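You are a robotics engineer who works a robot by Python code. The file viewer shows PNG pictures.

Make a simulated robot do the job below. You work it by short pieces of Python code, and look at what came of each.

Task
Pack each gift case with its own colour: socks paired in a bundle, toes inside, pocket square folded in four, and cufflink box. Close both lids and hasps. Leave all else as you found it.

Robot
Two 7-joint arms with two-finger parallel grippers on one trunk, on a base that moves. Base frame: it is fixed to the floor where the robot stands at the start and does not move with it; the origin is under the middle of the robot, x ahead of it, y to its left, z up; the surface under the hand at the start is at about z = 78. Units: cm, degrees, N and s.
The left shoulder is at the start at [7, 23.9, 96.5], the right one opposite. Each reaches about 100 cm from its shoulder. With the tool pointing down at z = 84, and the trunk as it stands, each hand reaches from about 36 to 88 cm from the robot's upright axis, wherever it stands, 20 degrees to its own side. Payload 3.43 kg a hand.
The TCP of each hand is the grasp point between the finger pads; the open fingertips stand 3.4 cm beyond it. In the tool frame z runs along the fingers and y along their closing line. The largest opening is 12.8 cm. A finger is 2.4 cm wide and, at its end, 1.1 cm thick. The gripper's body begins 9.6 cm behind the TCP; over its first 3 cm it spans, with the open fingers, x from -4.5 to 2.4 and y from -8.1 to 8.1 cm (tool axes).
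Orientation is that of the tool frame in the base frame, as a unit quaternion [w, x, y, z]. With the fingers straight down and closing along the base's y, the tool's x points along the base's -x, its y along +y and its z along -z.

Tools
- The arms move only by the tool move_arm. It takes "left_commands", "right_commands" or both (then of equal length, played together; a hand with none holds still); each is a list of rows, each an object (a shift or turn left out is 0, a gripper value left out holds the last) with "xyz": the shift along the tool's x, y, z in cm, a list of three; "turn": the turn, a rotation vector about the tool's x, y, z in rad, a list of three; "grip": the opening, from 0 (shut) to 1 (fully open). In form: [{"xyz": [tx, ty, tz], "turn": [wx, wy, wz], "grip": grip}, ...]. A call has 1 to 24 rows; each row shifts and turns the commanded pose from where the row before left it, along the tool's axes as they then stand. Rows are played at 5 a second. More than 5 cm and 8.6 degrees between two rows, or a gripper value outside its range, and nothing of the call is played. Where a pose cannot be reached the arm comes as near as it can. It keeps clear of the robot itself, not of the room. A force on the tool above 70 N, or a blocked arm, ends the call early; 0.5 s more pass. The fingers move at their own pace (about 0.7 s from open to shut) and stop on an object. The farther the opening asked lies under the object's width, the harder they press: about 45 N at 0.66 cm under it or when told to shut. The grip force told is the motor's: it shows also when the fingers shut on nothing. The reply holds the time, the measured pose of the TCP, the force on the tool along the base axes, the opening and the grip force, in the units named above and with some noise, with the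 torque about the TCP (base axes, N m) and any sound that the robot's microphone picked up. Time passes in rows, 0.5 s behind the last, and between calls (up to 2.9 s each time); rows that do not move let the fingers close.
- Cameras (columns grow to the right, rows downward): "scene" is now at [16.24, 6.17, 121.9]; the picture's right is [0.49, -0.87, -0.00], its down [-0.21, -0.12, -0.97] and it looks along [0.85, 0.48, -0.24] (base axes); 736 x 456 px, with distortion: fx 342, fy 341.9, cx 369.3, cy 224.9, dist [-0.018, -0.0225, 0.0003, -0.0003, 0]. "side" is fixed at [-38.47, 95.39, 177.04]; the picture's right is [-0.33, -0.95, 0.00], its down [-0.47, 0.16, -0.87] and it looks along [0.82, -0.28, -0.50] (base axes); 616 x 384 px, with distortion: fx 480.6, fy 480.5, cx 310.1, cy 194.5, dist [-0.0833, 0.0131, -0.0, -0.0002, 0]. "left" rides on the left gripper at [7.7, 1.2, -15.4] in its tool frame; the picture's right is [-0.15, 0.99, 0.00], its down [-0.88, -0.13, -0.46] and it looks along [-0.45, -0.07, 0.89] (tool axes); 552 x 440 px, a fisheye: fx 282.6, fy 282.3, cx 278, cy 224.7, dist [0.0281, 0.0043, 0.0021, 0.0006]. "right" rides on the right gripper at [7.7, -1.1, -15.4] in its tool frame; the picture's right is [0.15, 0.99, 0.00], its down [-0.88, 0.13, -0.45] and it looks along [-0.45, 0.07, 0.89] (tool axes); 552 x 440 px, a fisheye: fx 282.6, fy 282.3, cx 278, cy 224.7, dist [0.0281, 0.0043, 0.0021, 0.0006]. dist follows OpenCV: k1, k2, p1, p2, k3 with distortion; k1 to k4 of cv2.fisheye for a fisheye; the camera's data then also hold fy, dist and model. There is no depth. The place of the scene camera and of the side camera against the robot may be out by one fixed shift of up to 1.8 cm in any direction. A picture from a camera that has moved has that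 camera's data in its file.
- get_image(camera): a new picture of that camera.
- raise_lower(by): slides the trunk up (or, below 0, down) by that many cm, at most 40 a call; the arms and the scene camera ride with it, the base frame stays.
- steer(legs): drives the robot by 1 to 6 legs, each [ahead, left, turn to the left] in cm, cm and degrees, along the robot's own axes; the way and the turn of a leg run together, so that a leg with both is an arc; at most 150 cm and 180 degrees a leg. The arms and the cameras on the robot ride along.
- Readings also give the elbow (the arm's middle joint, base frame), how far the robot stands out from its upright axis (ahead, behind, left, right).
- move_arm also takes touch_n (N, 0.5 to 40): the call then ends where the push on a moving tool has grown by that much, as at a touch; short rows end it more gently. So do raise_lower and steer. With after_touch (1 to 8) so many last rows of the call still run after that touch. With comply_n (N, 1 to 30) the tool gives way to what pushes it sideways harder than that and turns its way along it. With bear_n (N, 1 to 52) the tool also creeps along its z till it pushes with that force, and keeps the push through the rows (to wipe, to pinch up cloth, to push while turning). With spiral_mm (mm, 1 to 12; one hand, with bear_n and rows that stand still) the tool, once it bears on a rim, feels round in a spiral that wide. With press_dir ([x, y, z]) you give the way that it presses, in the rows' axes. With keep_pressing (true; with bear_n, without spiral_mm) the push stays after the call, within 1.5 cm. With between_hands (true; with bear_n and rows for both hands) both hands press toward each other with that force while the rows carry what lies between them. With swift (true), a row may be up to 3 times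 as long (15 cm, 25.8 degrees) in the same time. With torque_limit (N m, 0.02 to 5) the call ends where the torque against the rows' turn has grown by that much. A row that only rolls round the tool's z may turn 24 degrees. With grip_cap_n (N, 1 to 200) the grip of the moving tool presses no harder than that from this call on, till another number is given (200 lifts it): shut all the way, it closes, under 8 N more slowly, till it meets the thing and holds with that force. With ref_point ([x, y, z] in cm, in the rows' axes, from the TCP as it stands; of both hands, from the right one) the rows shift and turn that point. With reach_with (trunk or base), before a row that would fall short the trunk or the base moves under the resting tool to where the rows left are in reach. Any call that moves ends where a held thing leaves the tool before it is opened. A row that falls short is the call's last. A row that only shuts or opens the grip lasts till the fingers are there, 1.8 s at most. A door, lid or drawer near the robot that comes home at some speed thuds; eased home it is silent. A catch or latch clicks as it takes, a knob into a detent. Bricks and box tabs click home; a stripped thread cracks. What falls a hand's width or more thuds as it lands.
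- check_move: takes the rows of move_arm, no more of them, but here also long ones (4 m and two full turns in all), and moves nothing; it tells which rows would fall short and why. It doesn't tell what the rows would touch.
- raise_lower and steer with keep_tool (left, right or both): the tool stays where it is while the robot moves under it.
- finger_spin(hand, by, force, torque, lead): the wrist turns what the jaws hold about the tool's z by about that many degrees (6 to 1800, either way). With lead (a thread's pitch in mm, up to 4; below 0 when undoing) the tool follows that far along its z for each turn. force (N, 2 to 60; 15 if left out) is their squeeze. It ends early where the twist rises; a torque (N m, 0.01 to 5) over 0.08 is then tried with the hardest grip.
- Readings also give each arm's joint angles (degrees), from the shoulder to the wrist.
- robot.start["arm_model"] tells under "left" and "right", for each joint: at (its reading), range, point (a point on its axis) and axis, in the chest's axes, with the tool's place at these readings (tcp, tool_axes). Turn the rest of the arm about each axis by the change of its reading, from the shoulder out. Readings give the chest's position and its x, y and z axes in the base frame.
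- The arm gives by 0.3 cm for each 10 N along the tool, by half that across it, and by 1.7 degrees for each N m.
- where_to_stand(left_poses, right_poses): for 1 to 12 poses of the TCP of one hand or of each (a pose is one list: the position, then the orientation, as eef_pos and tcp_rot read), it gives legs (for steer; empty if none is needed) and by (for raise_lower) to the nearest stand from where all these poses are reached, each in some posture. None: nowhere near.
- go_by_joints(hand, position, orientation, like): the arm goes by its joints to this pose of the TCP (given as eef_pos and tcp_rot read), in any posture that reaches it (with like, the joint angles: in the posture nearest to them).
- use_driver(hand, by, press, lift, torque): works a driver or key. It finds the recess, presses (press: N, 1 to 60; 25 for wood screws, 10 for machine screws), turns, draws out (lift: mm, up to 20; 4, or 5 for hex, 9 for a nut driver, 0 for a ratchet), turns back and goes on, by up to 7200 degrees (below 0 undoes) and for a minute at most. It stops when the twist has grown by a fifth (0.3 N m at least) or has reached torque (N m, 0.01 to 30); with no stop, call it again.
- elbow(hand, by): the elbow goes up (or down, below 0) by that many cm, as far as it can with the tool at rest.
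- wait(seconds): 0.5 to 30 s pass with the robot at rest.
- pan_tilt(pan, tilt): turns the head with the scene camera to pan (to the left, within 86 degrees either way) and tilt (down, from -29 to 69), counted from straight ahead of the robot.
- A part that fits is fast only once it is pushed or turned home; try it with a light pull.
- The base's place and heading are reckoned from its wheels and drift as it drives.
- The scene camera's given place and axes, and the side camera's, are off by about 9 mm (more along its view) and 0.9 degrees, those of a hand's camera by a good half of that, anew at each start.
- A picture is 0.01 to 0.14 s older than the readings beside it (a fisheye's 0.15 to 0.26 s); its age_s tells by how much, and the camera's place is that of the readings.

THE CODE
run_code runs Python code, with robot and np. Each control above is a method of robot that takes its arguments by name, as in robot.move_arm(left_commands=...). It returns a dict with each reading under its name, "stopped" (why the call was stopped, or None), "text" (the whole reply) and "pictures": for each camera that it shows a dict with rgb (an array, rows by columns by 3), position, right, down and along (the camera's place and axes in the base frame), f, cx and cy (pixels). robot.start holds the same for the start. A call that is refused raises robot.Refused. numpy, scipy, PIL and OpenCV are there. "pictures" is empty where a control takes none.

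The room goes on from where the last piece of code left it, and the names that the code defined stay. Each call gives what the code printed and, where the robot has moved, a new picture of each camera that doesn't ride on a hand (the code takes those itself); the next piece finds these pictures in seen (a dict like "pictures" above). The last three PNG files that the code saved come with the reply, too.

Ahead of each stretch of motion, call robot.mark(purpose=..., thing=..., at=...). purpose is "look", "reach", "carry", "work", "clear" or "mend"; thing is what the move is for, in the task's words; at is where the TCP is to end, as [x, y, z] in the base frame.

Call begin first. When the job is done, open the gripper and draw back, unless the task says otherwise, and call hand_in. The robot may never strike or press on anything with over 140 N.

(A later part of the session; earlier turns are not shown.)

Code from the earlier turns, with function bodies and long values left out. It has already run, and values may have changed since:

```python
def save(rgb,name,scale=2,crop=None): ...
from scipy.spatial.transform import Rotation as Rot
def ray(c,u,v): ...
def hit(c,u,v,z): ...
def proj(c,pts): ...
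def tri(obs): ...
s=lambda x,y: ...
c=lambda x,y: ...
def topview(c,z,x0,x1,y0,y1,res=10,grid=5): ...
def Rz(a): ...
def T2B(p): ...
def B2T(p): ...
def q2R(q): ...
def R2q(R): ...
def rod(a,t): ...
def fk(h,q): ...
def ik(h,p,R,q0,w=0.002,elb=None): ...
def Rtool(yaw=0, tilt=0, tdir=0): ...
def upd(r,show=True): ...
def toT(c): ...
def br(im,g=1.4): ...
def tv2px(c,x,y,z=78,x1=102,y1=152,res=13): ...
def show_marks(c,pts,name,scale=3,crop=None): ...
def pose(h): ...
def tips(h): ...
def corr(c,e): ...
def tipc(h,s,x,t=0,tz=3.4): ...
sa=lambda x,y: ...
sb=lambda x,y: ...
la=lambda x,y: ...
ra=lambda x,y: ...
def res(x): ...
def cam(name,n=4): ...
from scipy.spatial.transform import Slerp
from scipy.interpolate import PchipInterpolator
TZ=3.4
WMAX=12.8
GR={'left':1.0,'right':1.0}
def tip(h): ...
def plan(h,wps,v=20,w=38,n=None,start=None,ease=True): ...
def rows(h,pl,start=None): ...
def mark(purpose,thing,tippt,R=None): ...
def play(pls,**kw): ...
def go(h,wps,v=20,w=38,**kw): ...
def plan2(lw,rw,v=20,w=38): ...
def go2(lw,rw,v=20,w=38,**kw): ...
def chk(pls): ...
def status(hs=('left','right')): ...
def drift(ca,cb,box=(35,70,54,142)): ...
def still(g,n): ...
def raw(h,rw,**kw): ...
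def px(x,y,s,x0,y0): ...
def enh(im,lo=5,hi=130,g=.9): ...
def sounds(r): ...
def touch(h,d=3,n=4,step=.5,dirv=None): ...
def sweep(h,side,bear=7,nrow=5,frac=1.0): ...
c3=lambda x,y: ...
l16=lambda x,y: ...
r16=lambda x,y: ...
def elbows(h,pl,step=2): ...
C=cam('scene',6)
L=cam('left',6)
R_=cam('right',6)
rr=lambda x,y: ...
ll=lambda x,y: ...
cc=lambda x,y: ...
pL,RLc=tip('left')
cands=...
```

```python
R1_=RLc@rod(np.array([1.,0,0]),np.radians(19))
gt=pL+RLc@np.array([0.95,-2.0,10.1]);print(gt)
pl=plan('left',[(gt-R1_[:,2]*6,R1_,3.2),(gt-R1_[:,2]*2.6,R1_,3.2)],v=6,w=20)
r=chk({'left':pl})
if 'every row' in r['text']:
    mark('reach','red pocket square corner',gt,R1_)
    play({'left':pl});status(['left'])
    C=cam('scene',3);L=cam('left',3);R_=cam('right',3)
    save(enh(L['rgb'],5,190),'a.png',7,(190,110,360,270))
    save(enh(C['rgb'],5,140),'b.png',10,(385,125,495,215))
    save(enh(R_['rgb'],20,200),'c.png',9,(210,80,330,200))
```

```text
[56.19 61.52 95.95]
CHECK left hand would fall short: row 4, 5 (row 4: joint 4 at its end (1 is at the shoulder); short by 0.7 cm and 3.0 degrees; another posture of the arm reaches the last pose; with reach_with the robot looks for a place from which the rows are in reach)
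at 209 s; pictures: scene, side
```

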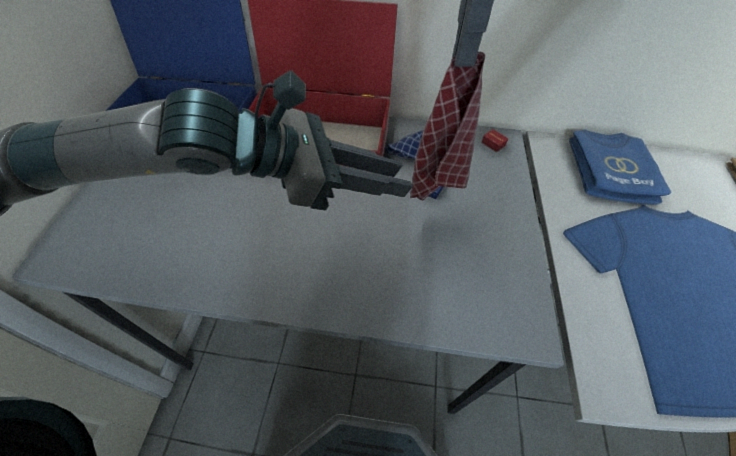

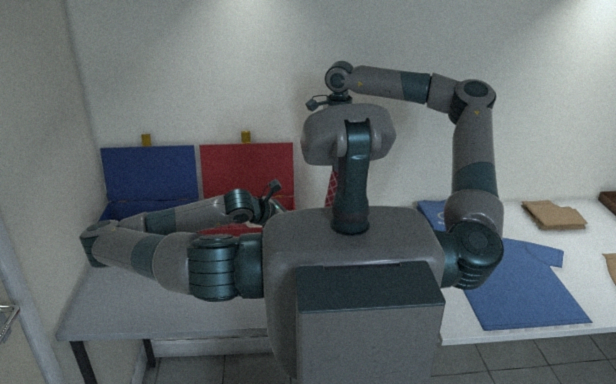

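```python
R1_=RLc@rod(np.array([1.,0,0]),np.radians(17))
Rm=RLc@rod(np.array([1.,0,0]),np.radians(9))
pl=plan('left',[(gt-R1_[:,2]*5.6,Rm,3.2),(gt-R1_[:,2]*2.6,R1_,3.2)],v=5,w=15)
r=chk({'left':pl})
if 'every row' in r['text']:
    mark('reach','red pocket square corner',gt,R1_)
    play({'left':pl});status(['left'])
    C=cam('scene',3);L=cam('left',3);R_=cam('right',3)
    save(enh(L['rgb'],5,190),'a.png',7,(190,110,360,270))
    save(enh(C['rgb'],5,140),'b.png',10,(385,125,495,215))
    save(enh(R_['rgb'],20,200),'c.png',9,(210,80,330,200))
```

```text
CHECK every row is in reach
left tip [54.57 63.07 97.18] z [ 0.61 -0.63 -0.48] y [-0.76 -0.63 -0.15] w 3.13 g 0.1 F [ 1.55  3.6  -0.7 ] elb [ 39.28 112.11  99.9 ] q [  55   32  -72  139 -159   70   43]
base [ 0.81 68.11] -14.3 chest z 120.57 t 211.7 out [65.0, 30.0, 52.0, 43.0]
at 212 s; pictures: scene, side, a.png, b.png, c.png
```

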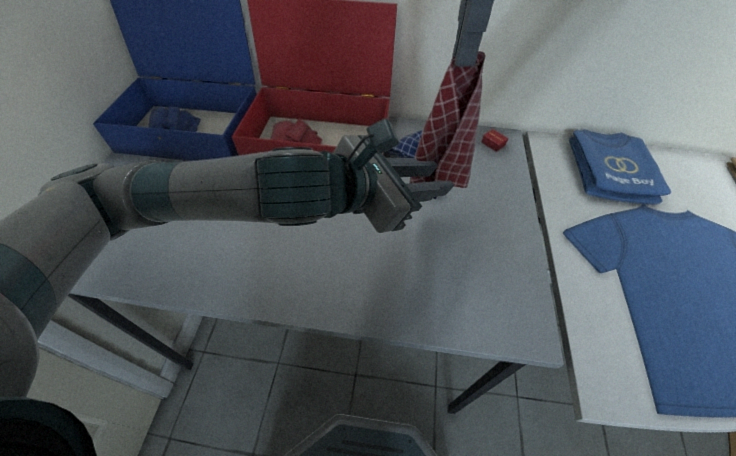

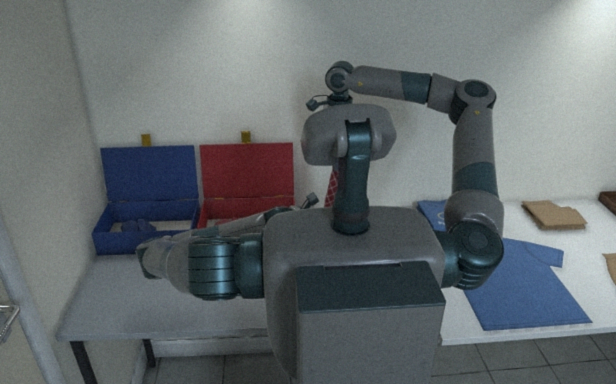

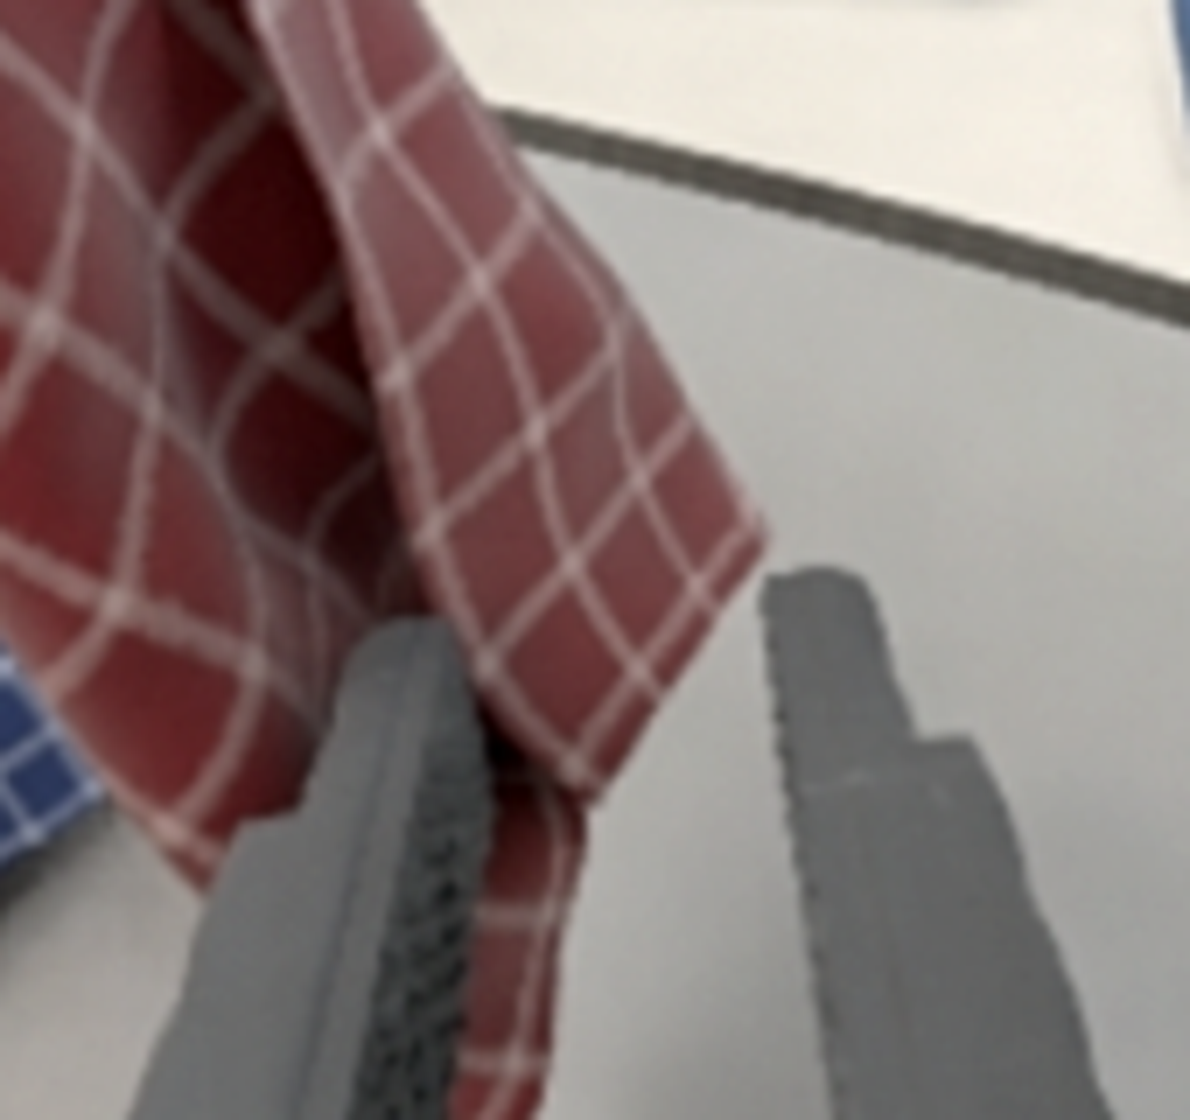

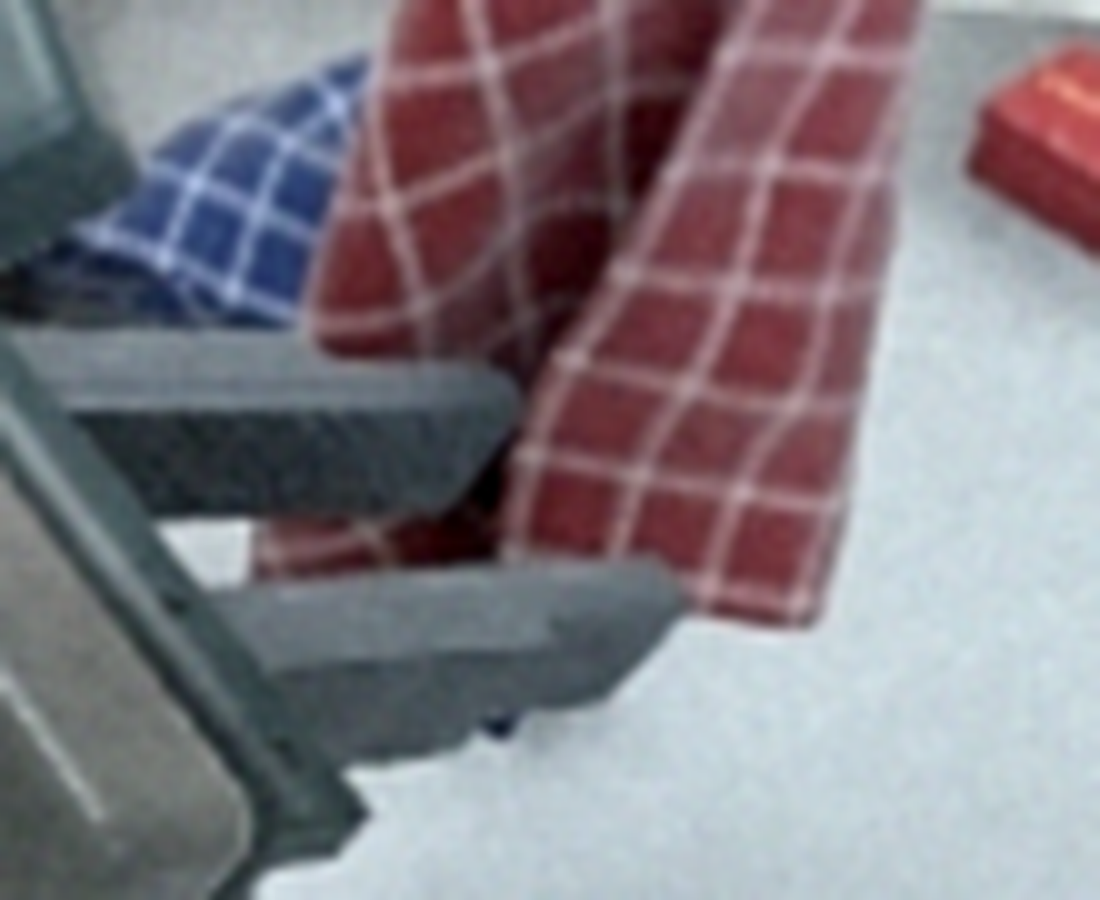

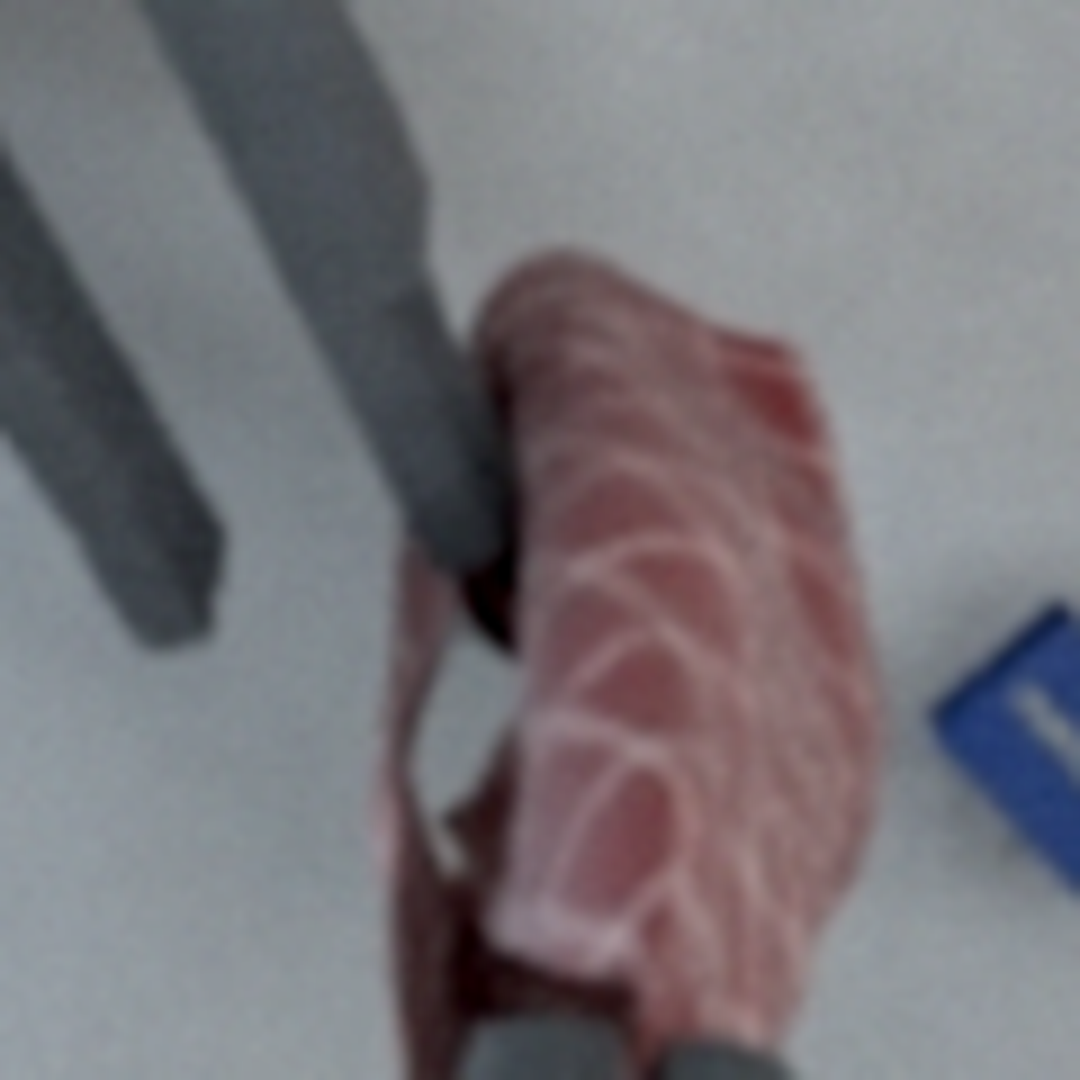

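```python
ll=lambda x,y:(L,*px(x,y,7,190,110));cc=lambda x,y:(C,*px(x,y,10,385,125))
pL,RLc=tip('left')
for n,a,b in [('00',(578,772),(513,553)),('01',(488,665),(525,457)),('02',(430,533),(568,357)),('11',(572,565),(640,470)),('20',(697,588),(708,592))]:
    p,e=tri([ll(*a),cc(*b)]);print(n,p,np.round(e[0],2),'tool',RLc.T@(p-pL))
go('left',[(pL+RLc@np.array([-.05,-.25,.8]),RLc),(pL+RLc@np.array([-.2,-.1,2.6]),RLc)],v=3)
status(['left'])
C=cam('scene',2);L=cam('left',2);R_=cam('right',2)
save(enh(L['rgb'],5,190),'a.png',6,(190,110,360,270))
save(enh(C['rgb'],5,140),'b.png',8,(385,125,495,215))
save(enh(R_['rgb'],20,200),'c.png',7,(210,80,330,200))
```

```text
00 [55.44 63.46 95.75] 0.06 tool [-1.22 -0.7   0.98]
01 [56.02 63.51 97.45] 0.02 tool [ 0.34 -1.42  0.49]
02 [56.28 63.2  99.35] 0.05 tool [ 2.18 -1.7  -0.07]
11 [56.52 61.6  96.86] 0.07 tool [ 0.81 -0.51  2.28]
20 [56.68 59.87 94.18] 0.01 tool [-0.69  0.86  4.74]
left tip [56.18 61.6  95.81] z [ 0.61 -0.63 -0.48] y [-0.76 -0.63 -0.15] w 3.13 g 0.0 F [ 1.89  3.48 -1.2 ] elb [ 39.51 110.82  99.  ] q [  54   30  -72  135 -160   68   42]
base [ 0.81 68.11] -14.3 chest z 120.57 t 213.6 out [65.0, 30.0, 50.0, 43.0]
at 214 s; pictures: scene, side, a.png, b.png, c.png
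```

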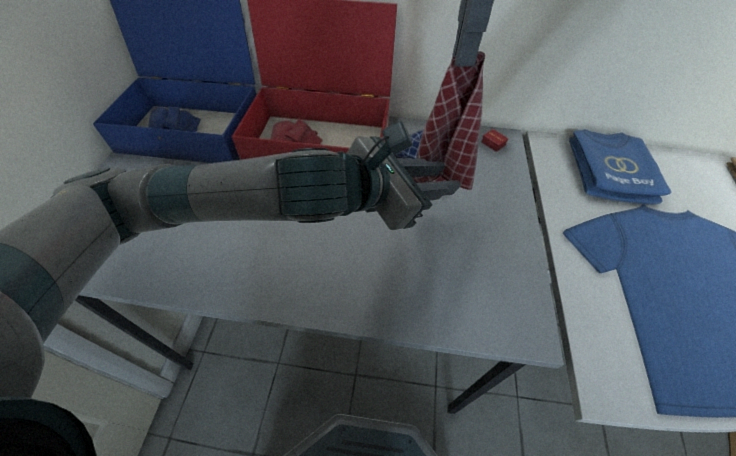

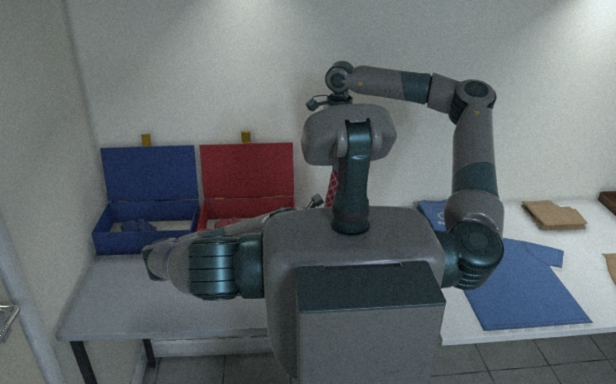

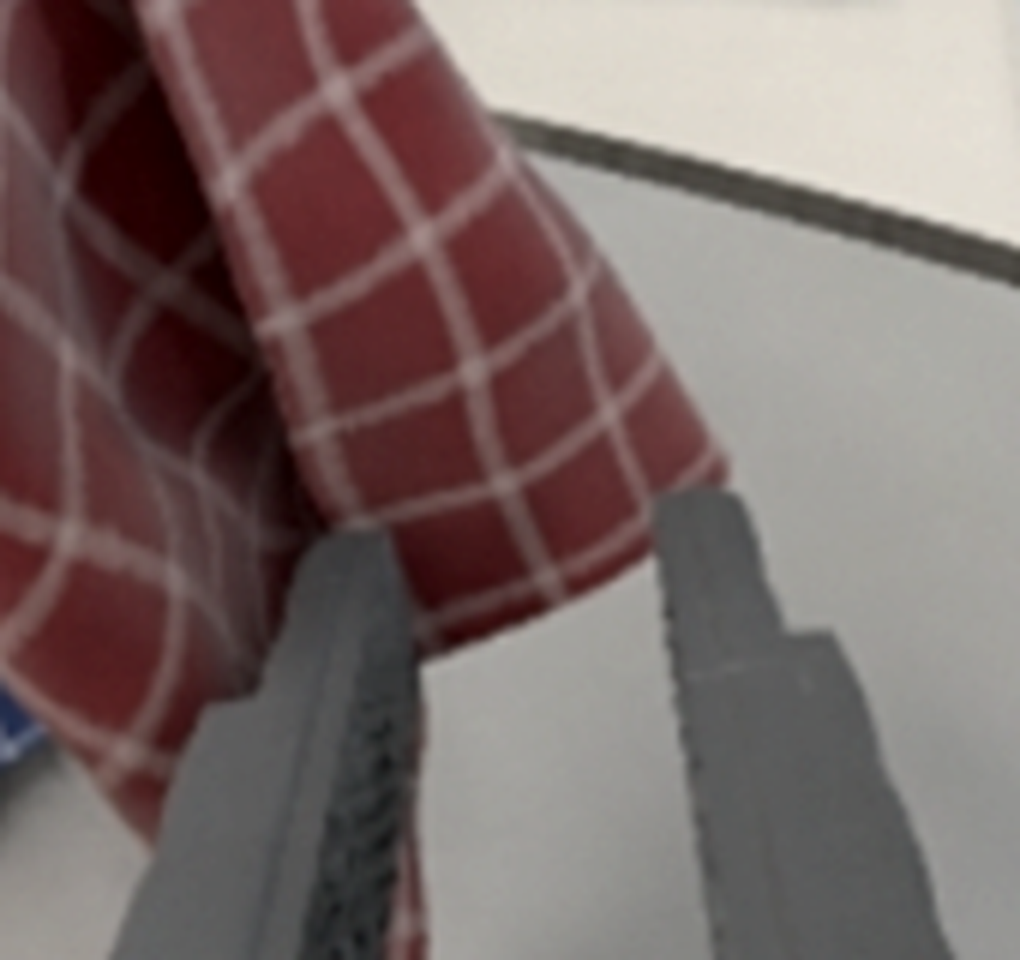

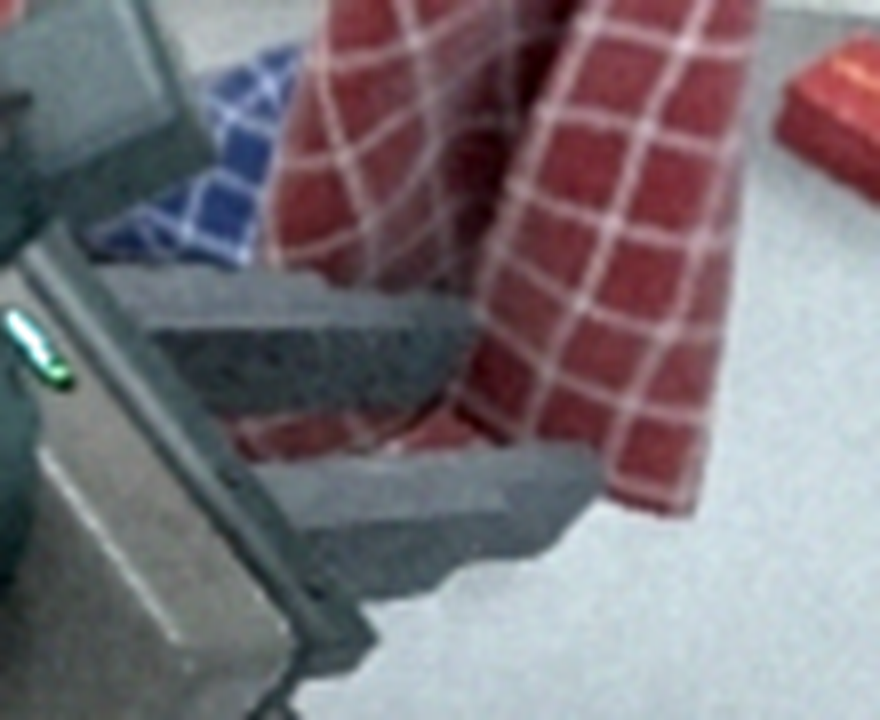

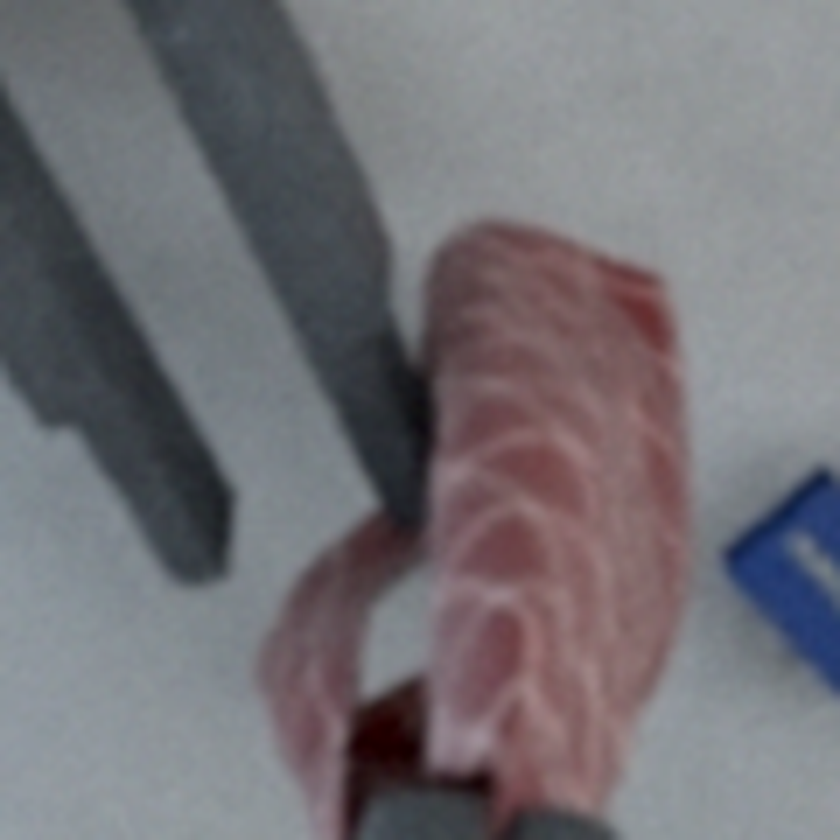

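```python
mark('mend','red pocket square corner',gt,R1_)
go('left',[(pL+RLc@np.array([-.2,-.3,-.2]),RLc),(pL+RLc@np.array([-.4,-1.1,-.5]),RLc)],v=3)
status(['left'])
```

```text
left tip [55.06 64.29 97.19] z [ 0.61 -0.63 -0.48] y [-0.76 -0.63 -0.15] w 3.13 g 0.0 F [ 1.72  3.34 -1.  ] elb [ 38.71 113.51 100.4 ] q [  55   34  -72  139 -158   69   42]
base [ 0.81 68.11] -14.3 chest z 120.55 t 215.6 out [65.0, 30.0, 53.0, 43.0]
at 216 s; pictures: scene, side
```

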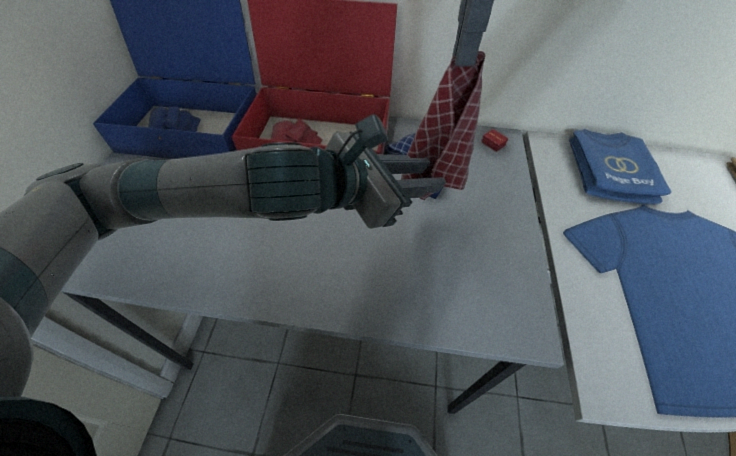

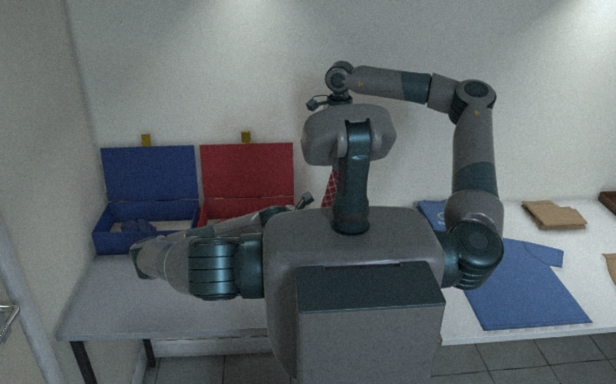

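```python
C=cam('scene',3);L=cam('left',3);R_=cam('right',3)
save(enh(L['rgb'],5,190),'a.png',7,(190,110,360,270))
save(enh(C['rgb'],5,140),'b.png',10,(385,125,495,215))
save(enh(R_['rgb'],20,200),'c.png',7,(210,80,330,200))
```

```text
at 216 s; pictures: a.png, b.png, c.png
```

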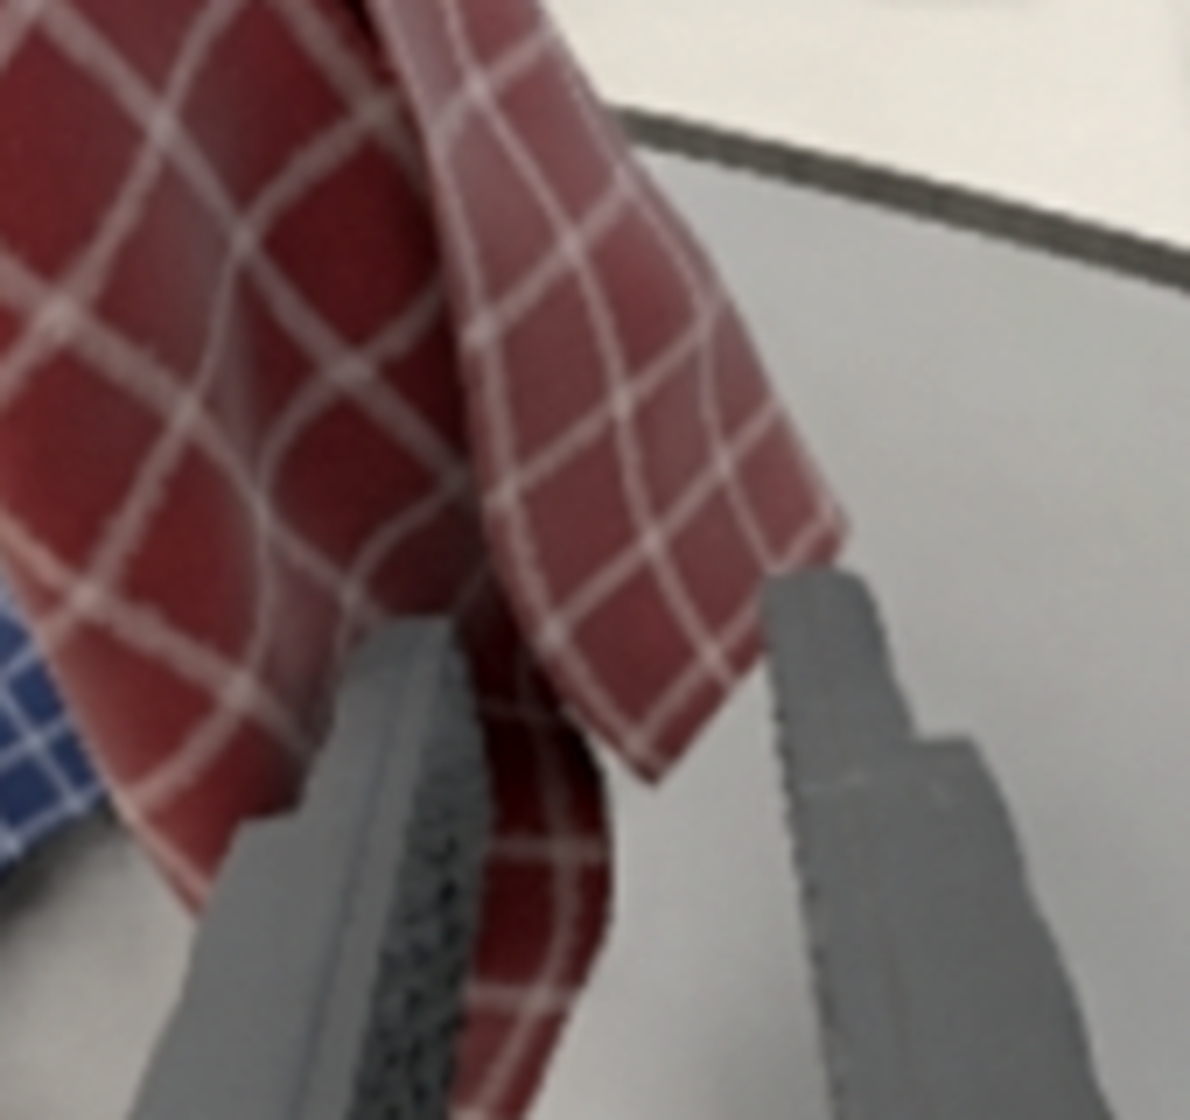

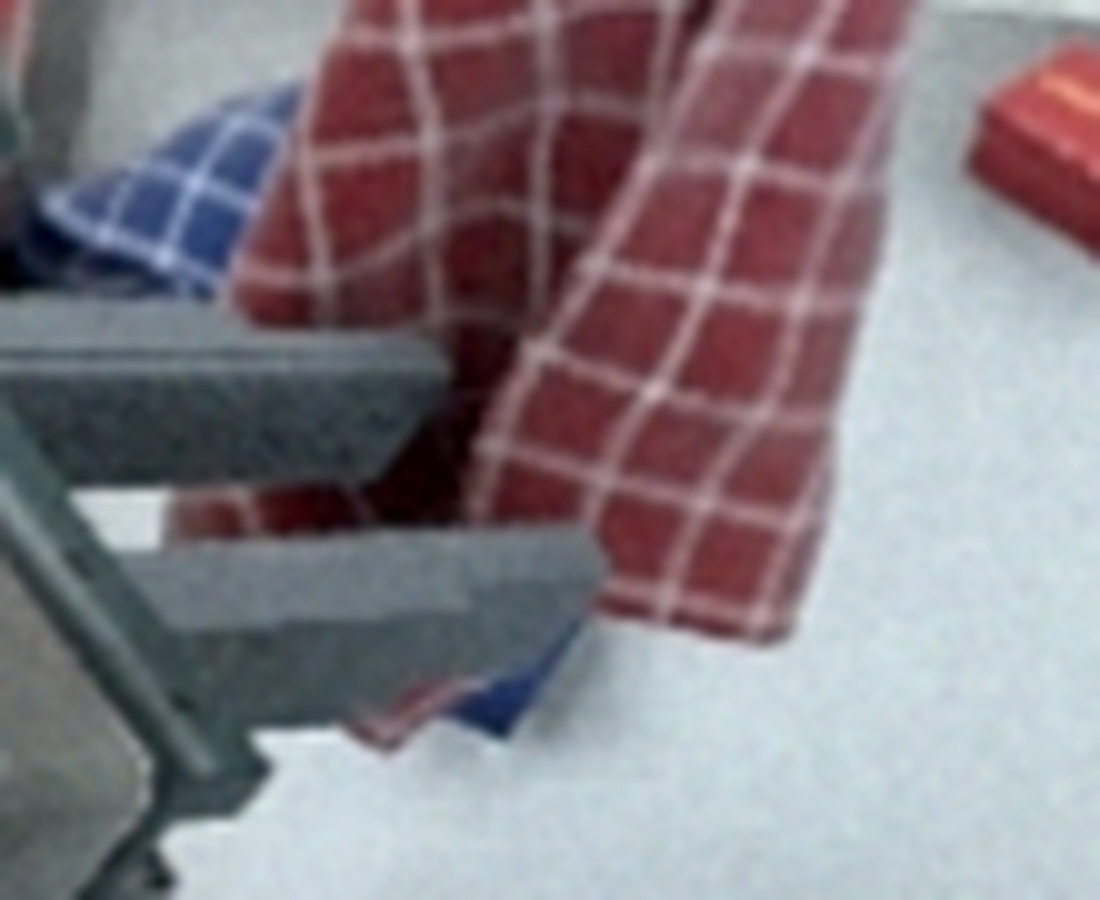

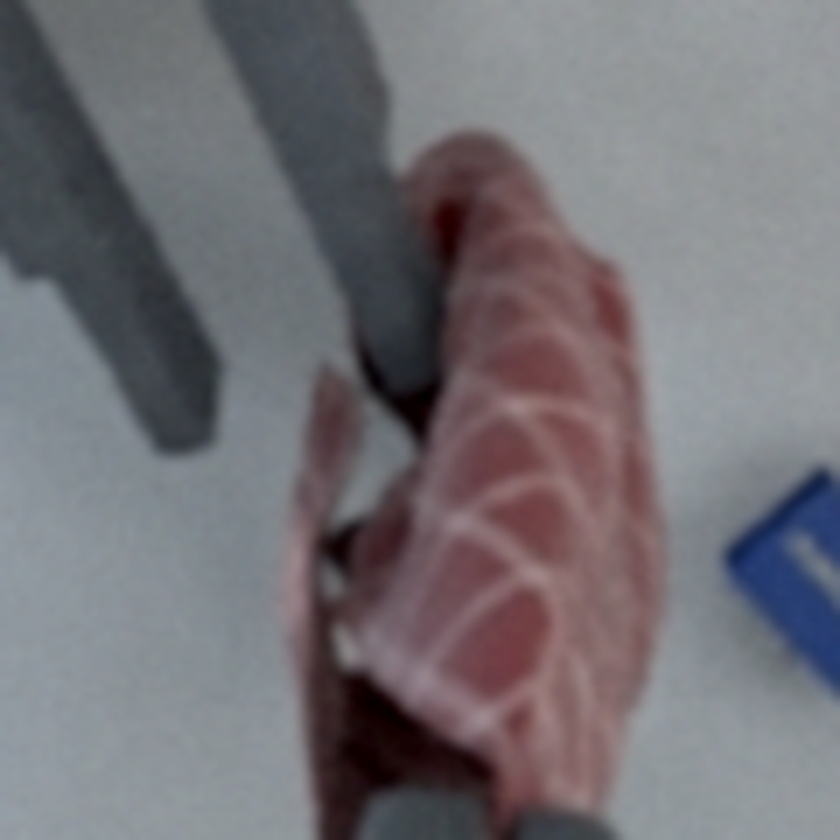

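```python
pL,RLc=tip('left')
mark('reach','red pocket square corner',pL+RLc@np.array([0,0,3]),RLc)
go('left',[(pL+RLc@np.array([-.05,-.15,1.2]),RLc),(pL+RLc@np.array([-.1,.25,3.2]),RLc)],v=3)
C=cam('scene',2);L=cam('left',2);R_=cam('right',2)
save(enh(L['rgb'],5,190),'a.png',6,(190,110,360,270))
save(enh(C['rgb'],5,140),'b.png',8,(385,125,495,215))
save(enh(R_['rgb'],20,200),'c.png',7,(210,80,330,200))
```

```text
at 218 s; pictures: scene, side, a.png, b.png, c.png
```

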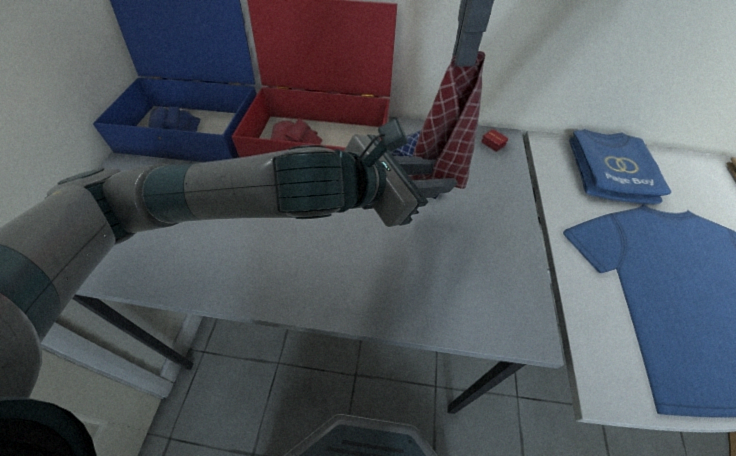

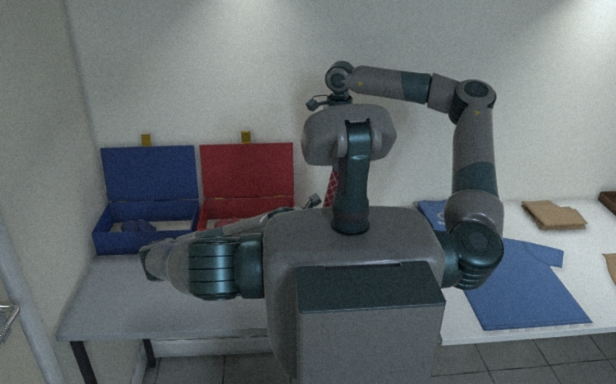

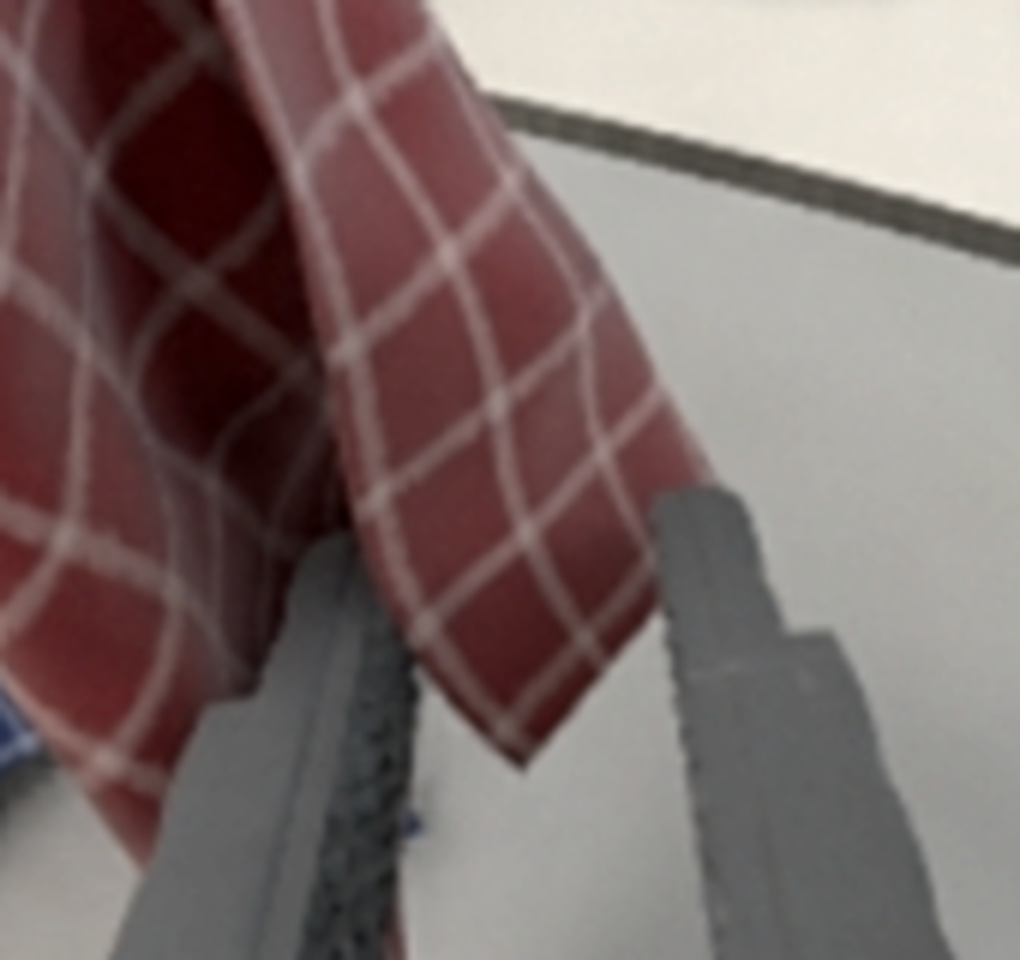

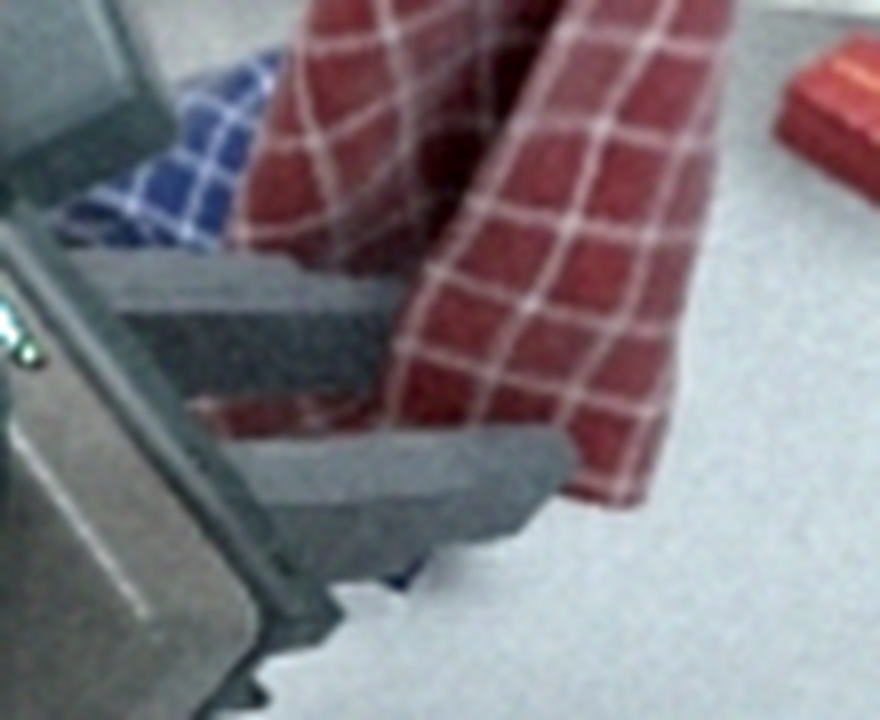

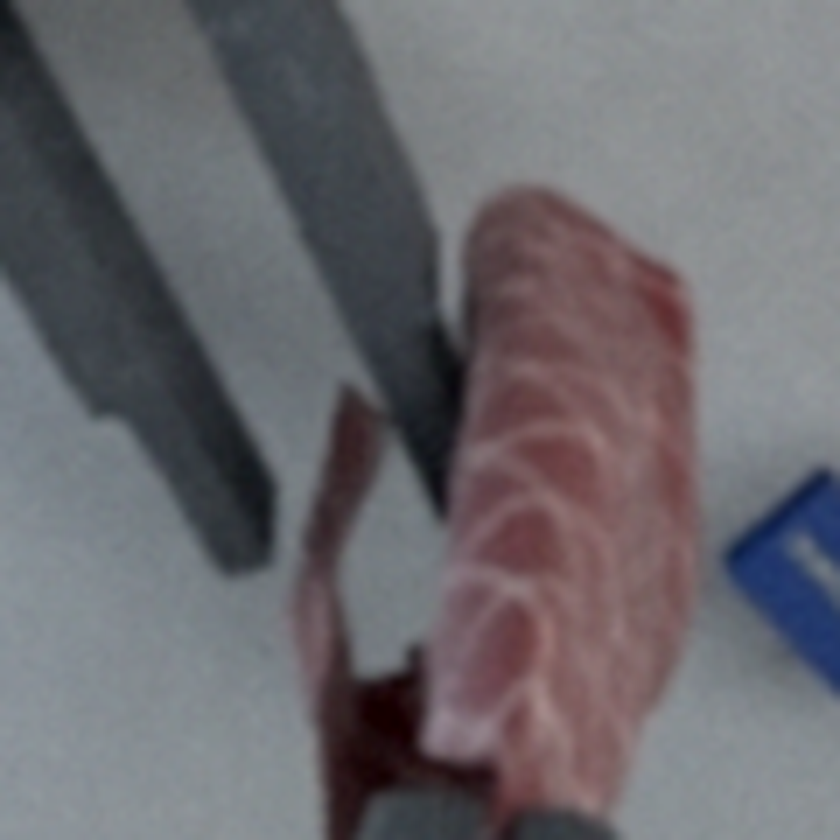

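```python
pL,RLc=tip('left')
raw('left',[{'xyz':[-.1,.3,0],'grip':.12},{'grip':0.0}],grip_cap_n=200)
status(['left'])
L=cam('left',2);save(enh(L['rgb'],5,190),'a.png',4,(190,110,360,270))
pL,RLc=tip('left');pR,RRc=tip('right');print(np.linalg.norm(pL-pR))
RLh=Rtool(90,22,-90);RRh=Rtool(135,10,90)
sl=Slerp([0,1],Rot.from_matrix([RLc,RLh]));lw=[];rw=[]
for f in np.linspace(0,1,7)[1:]:
    a=np.radians(90*f);pr=pR+(np.array([51,59,105])-pR)*f
    d=np.array([-.16*(1-f)-.22*np.sin(np.pi*f),np.sin(a)-.03*(1-f),-np.cos(a)]);d/=np.linalg.norm(d)
    lw.append((pr+d*(18.0 if f==1 else 17.6),sl(f).as_matrix()));rw.append((pr,Rtool(-75-150*f,10*f,90)))
def sync2(lw,rw,T):
    """both hands pass their k-th waypoints at the same time; T: seconds per leg"""
    out={};T=np.broadcast_to(np.array(T,float),(len(lw),));t=np.r_[0,np.cumsum(T)];N=int(np.ceil(t[-1]*5))+1
    wv=np.ones(N);wv[0]=.55;wv[-1]=.4;wv[-2]=.8;ts=np.minimum(np.cumsum(wv)/wv.sum()*t[-1],t[-1])
    for h,wps in(('left',lw),('right',rw)):
        p0,R0=tip(h);Ps=[p0];Rs=[R0];Gs=[GR[h]]
        for wp in wps:
            wp=list(wp)+[None]*(3-len(wp));Ps.append(np.array(wp[0],float));Rs.append(Rs[-1] if wp[1] is None else wp[1]);Gs.append(Gs[-1] if wp[2] is None else wp[2]/WMAX)
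        fp=PchipInterpolator(t,np.array(Ps));s_=Slerp(t,Rot.from_matrix(np.array(Rs)))
        out[h]=[(fp(x)-s_(x).as_matrix()[:,2]*TZ,s_(x).as_matrix(),float(np.interp(x,t,Gs))) for x in ts]
    return out
pls=sync2(lw,rw,.7);print(len(pls['left']))
print(elbows('left',pls['left'],4));print(elbows('right',pls['right'],4));r=chk(pls)
```

```text
left tip [56.56 62.   95.41] z [ 0.61 -0.63 -0.48] y [-0.76 -0.63 -0.14] w 0.17 g 44.8 F [ 2.06  3.63 -1.  ] elb [ 39.17 111.35  98.9 ] q [  54   31  -72  135 -160   67   41]
base [ 0.81 68.11] -14.3 chest z 120.55 t 218.8 out [65.0, 30.0, 51.0, 43.0]
18.790346660361713
22
[[  39.  112.  100.    0.   55.   32.  -72.  135. -158.   66.   40.]
 [  38.  117.  105.    0.   61.   41.  -73.  139. -141.   64.   33.]
 [  38.  121.  110.    0.   68.   46.  -73.  140. -124.   63.   23.]
 [  37.  122.  113.    0.   74.   48.  -72.  137. -105.   67.   10.]
 [  39.  121.  117.    0.   80.   47.  -70.  130.  -90.   75.   -1.]
 [  41.  118.  120.    0.   86.   42.  -70.  121.  -80.   84.  -10.]
 [  42.  118.  120.    0.   87.   42.  -70.  120.  -79.   85.  -11.]]
[[  45.   32.  138.    0.  114.   21.  -95.   92.  -67.   93.  -29.]
 [  44.   30.  138.    0.  116.   24.  -99.   98.  -65.   87.    1.]
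 [  43.   28.  139.    0.  118.   26. -103.  103.  -64.   81.   30.]
 [  42.   26.  140.    0.  121.   28. -108.  108.  -63.   74.   59.]
 [  41.   25.  141.    0.  123.   30. -113.  113.  -62.   68.   88.]
 [  40.   24.  142.    0.  126.   31. -119.  117.  -62.   61.  115.]
 [  40.   24.  142.    0.  126.   31. -119.  118.  -62.   60.  118.]]
CHECK every row is in reach
at 220 s; pictures: scene, side, a.png
```

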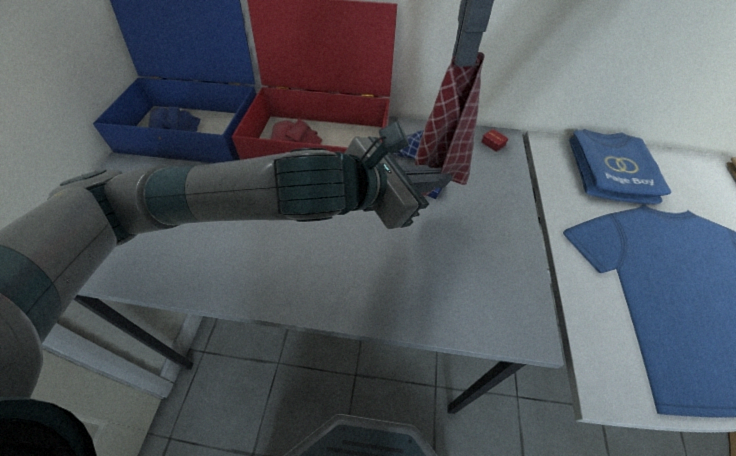

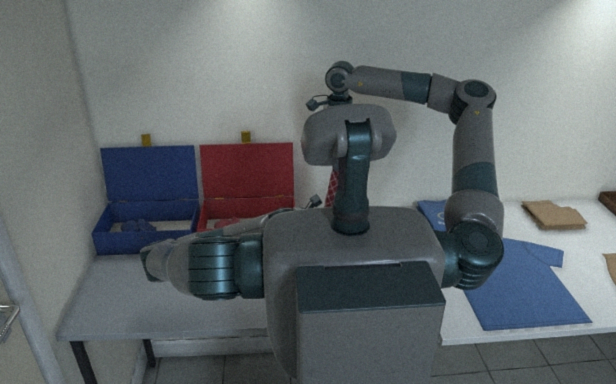

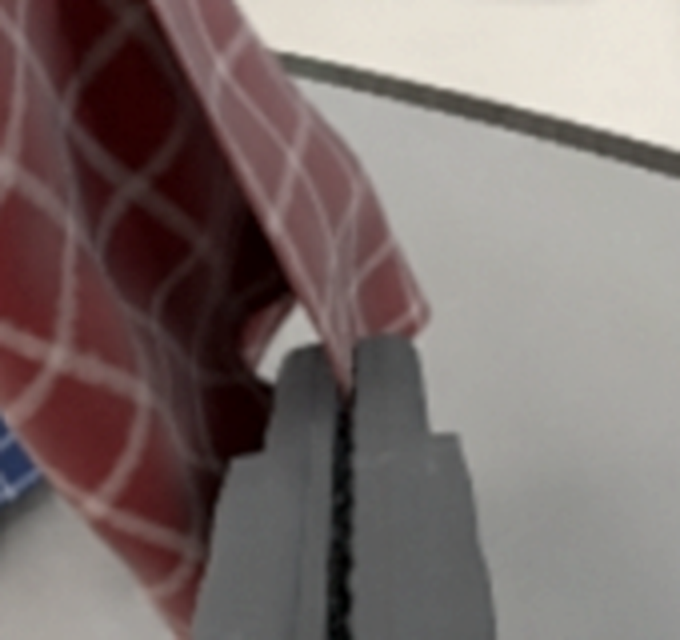

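```python
mark('work','red pocket square',(51,77,105),RLh)
play(pls);status()
```

```text
left tip [ 50.96  77.02 105.  ] z [ 0.   -0.37 -0.93] y [-1. -0. -0.] w 0.17 g 45.1 F [ 1.09  2.97 -2.  ] elb [ 41.22 118.6  122.  ] q [ 91  42 -75 121 -77  82 -10]
right tip [ 50.98  59.01 105.02] z [ 0.    0.17 -0.98] y [-0.71 -0.69 -0.12] w 0.17 g 45.1 F [ 1.13 -1.57  1.4 ] elb [ 39.22  24.09 142.1 ] q [ 127   32 -119  119  -62   60  119]
base [ 0.81 68.11] -14.3 chest z 120.53 t 224.6 out [59.0, 30.0, 58.0, 52.0]
at 225 s; pictures: scene, side
```

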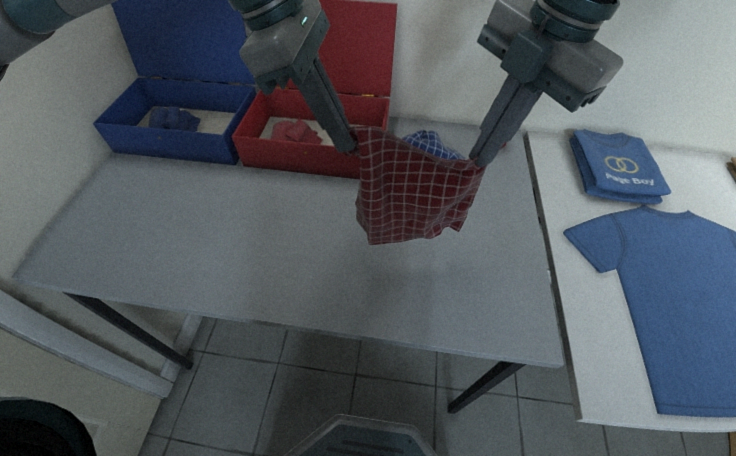

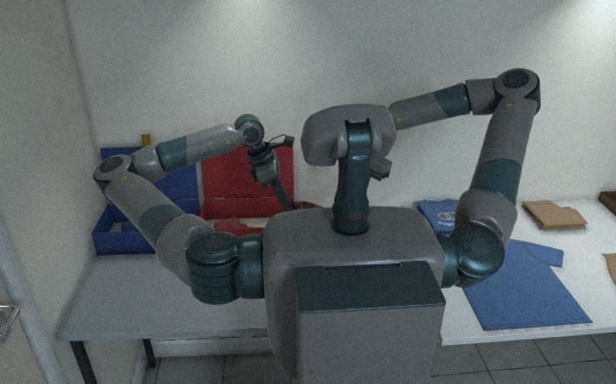

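```python
C=cam('scene',3);L=cam('left',3);R_=cam('right',3)
save(np.hstack([enh(L['rgb'],5,190),enh(R_['rgb'],5,200)]),'a.png',1.6)
save(enh(C['rgb'],5,140),'b.png',5,(280,80,560,290))
```

```text
at 226 s; pictures: a.png, b.png
```

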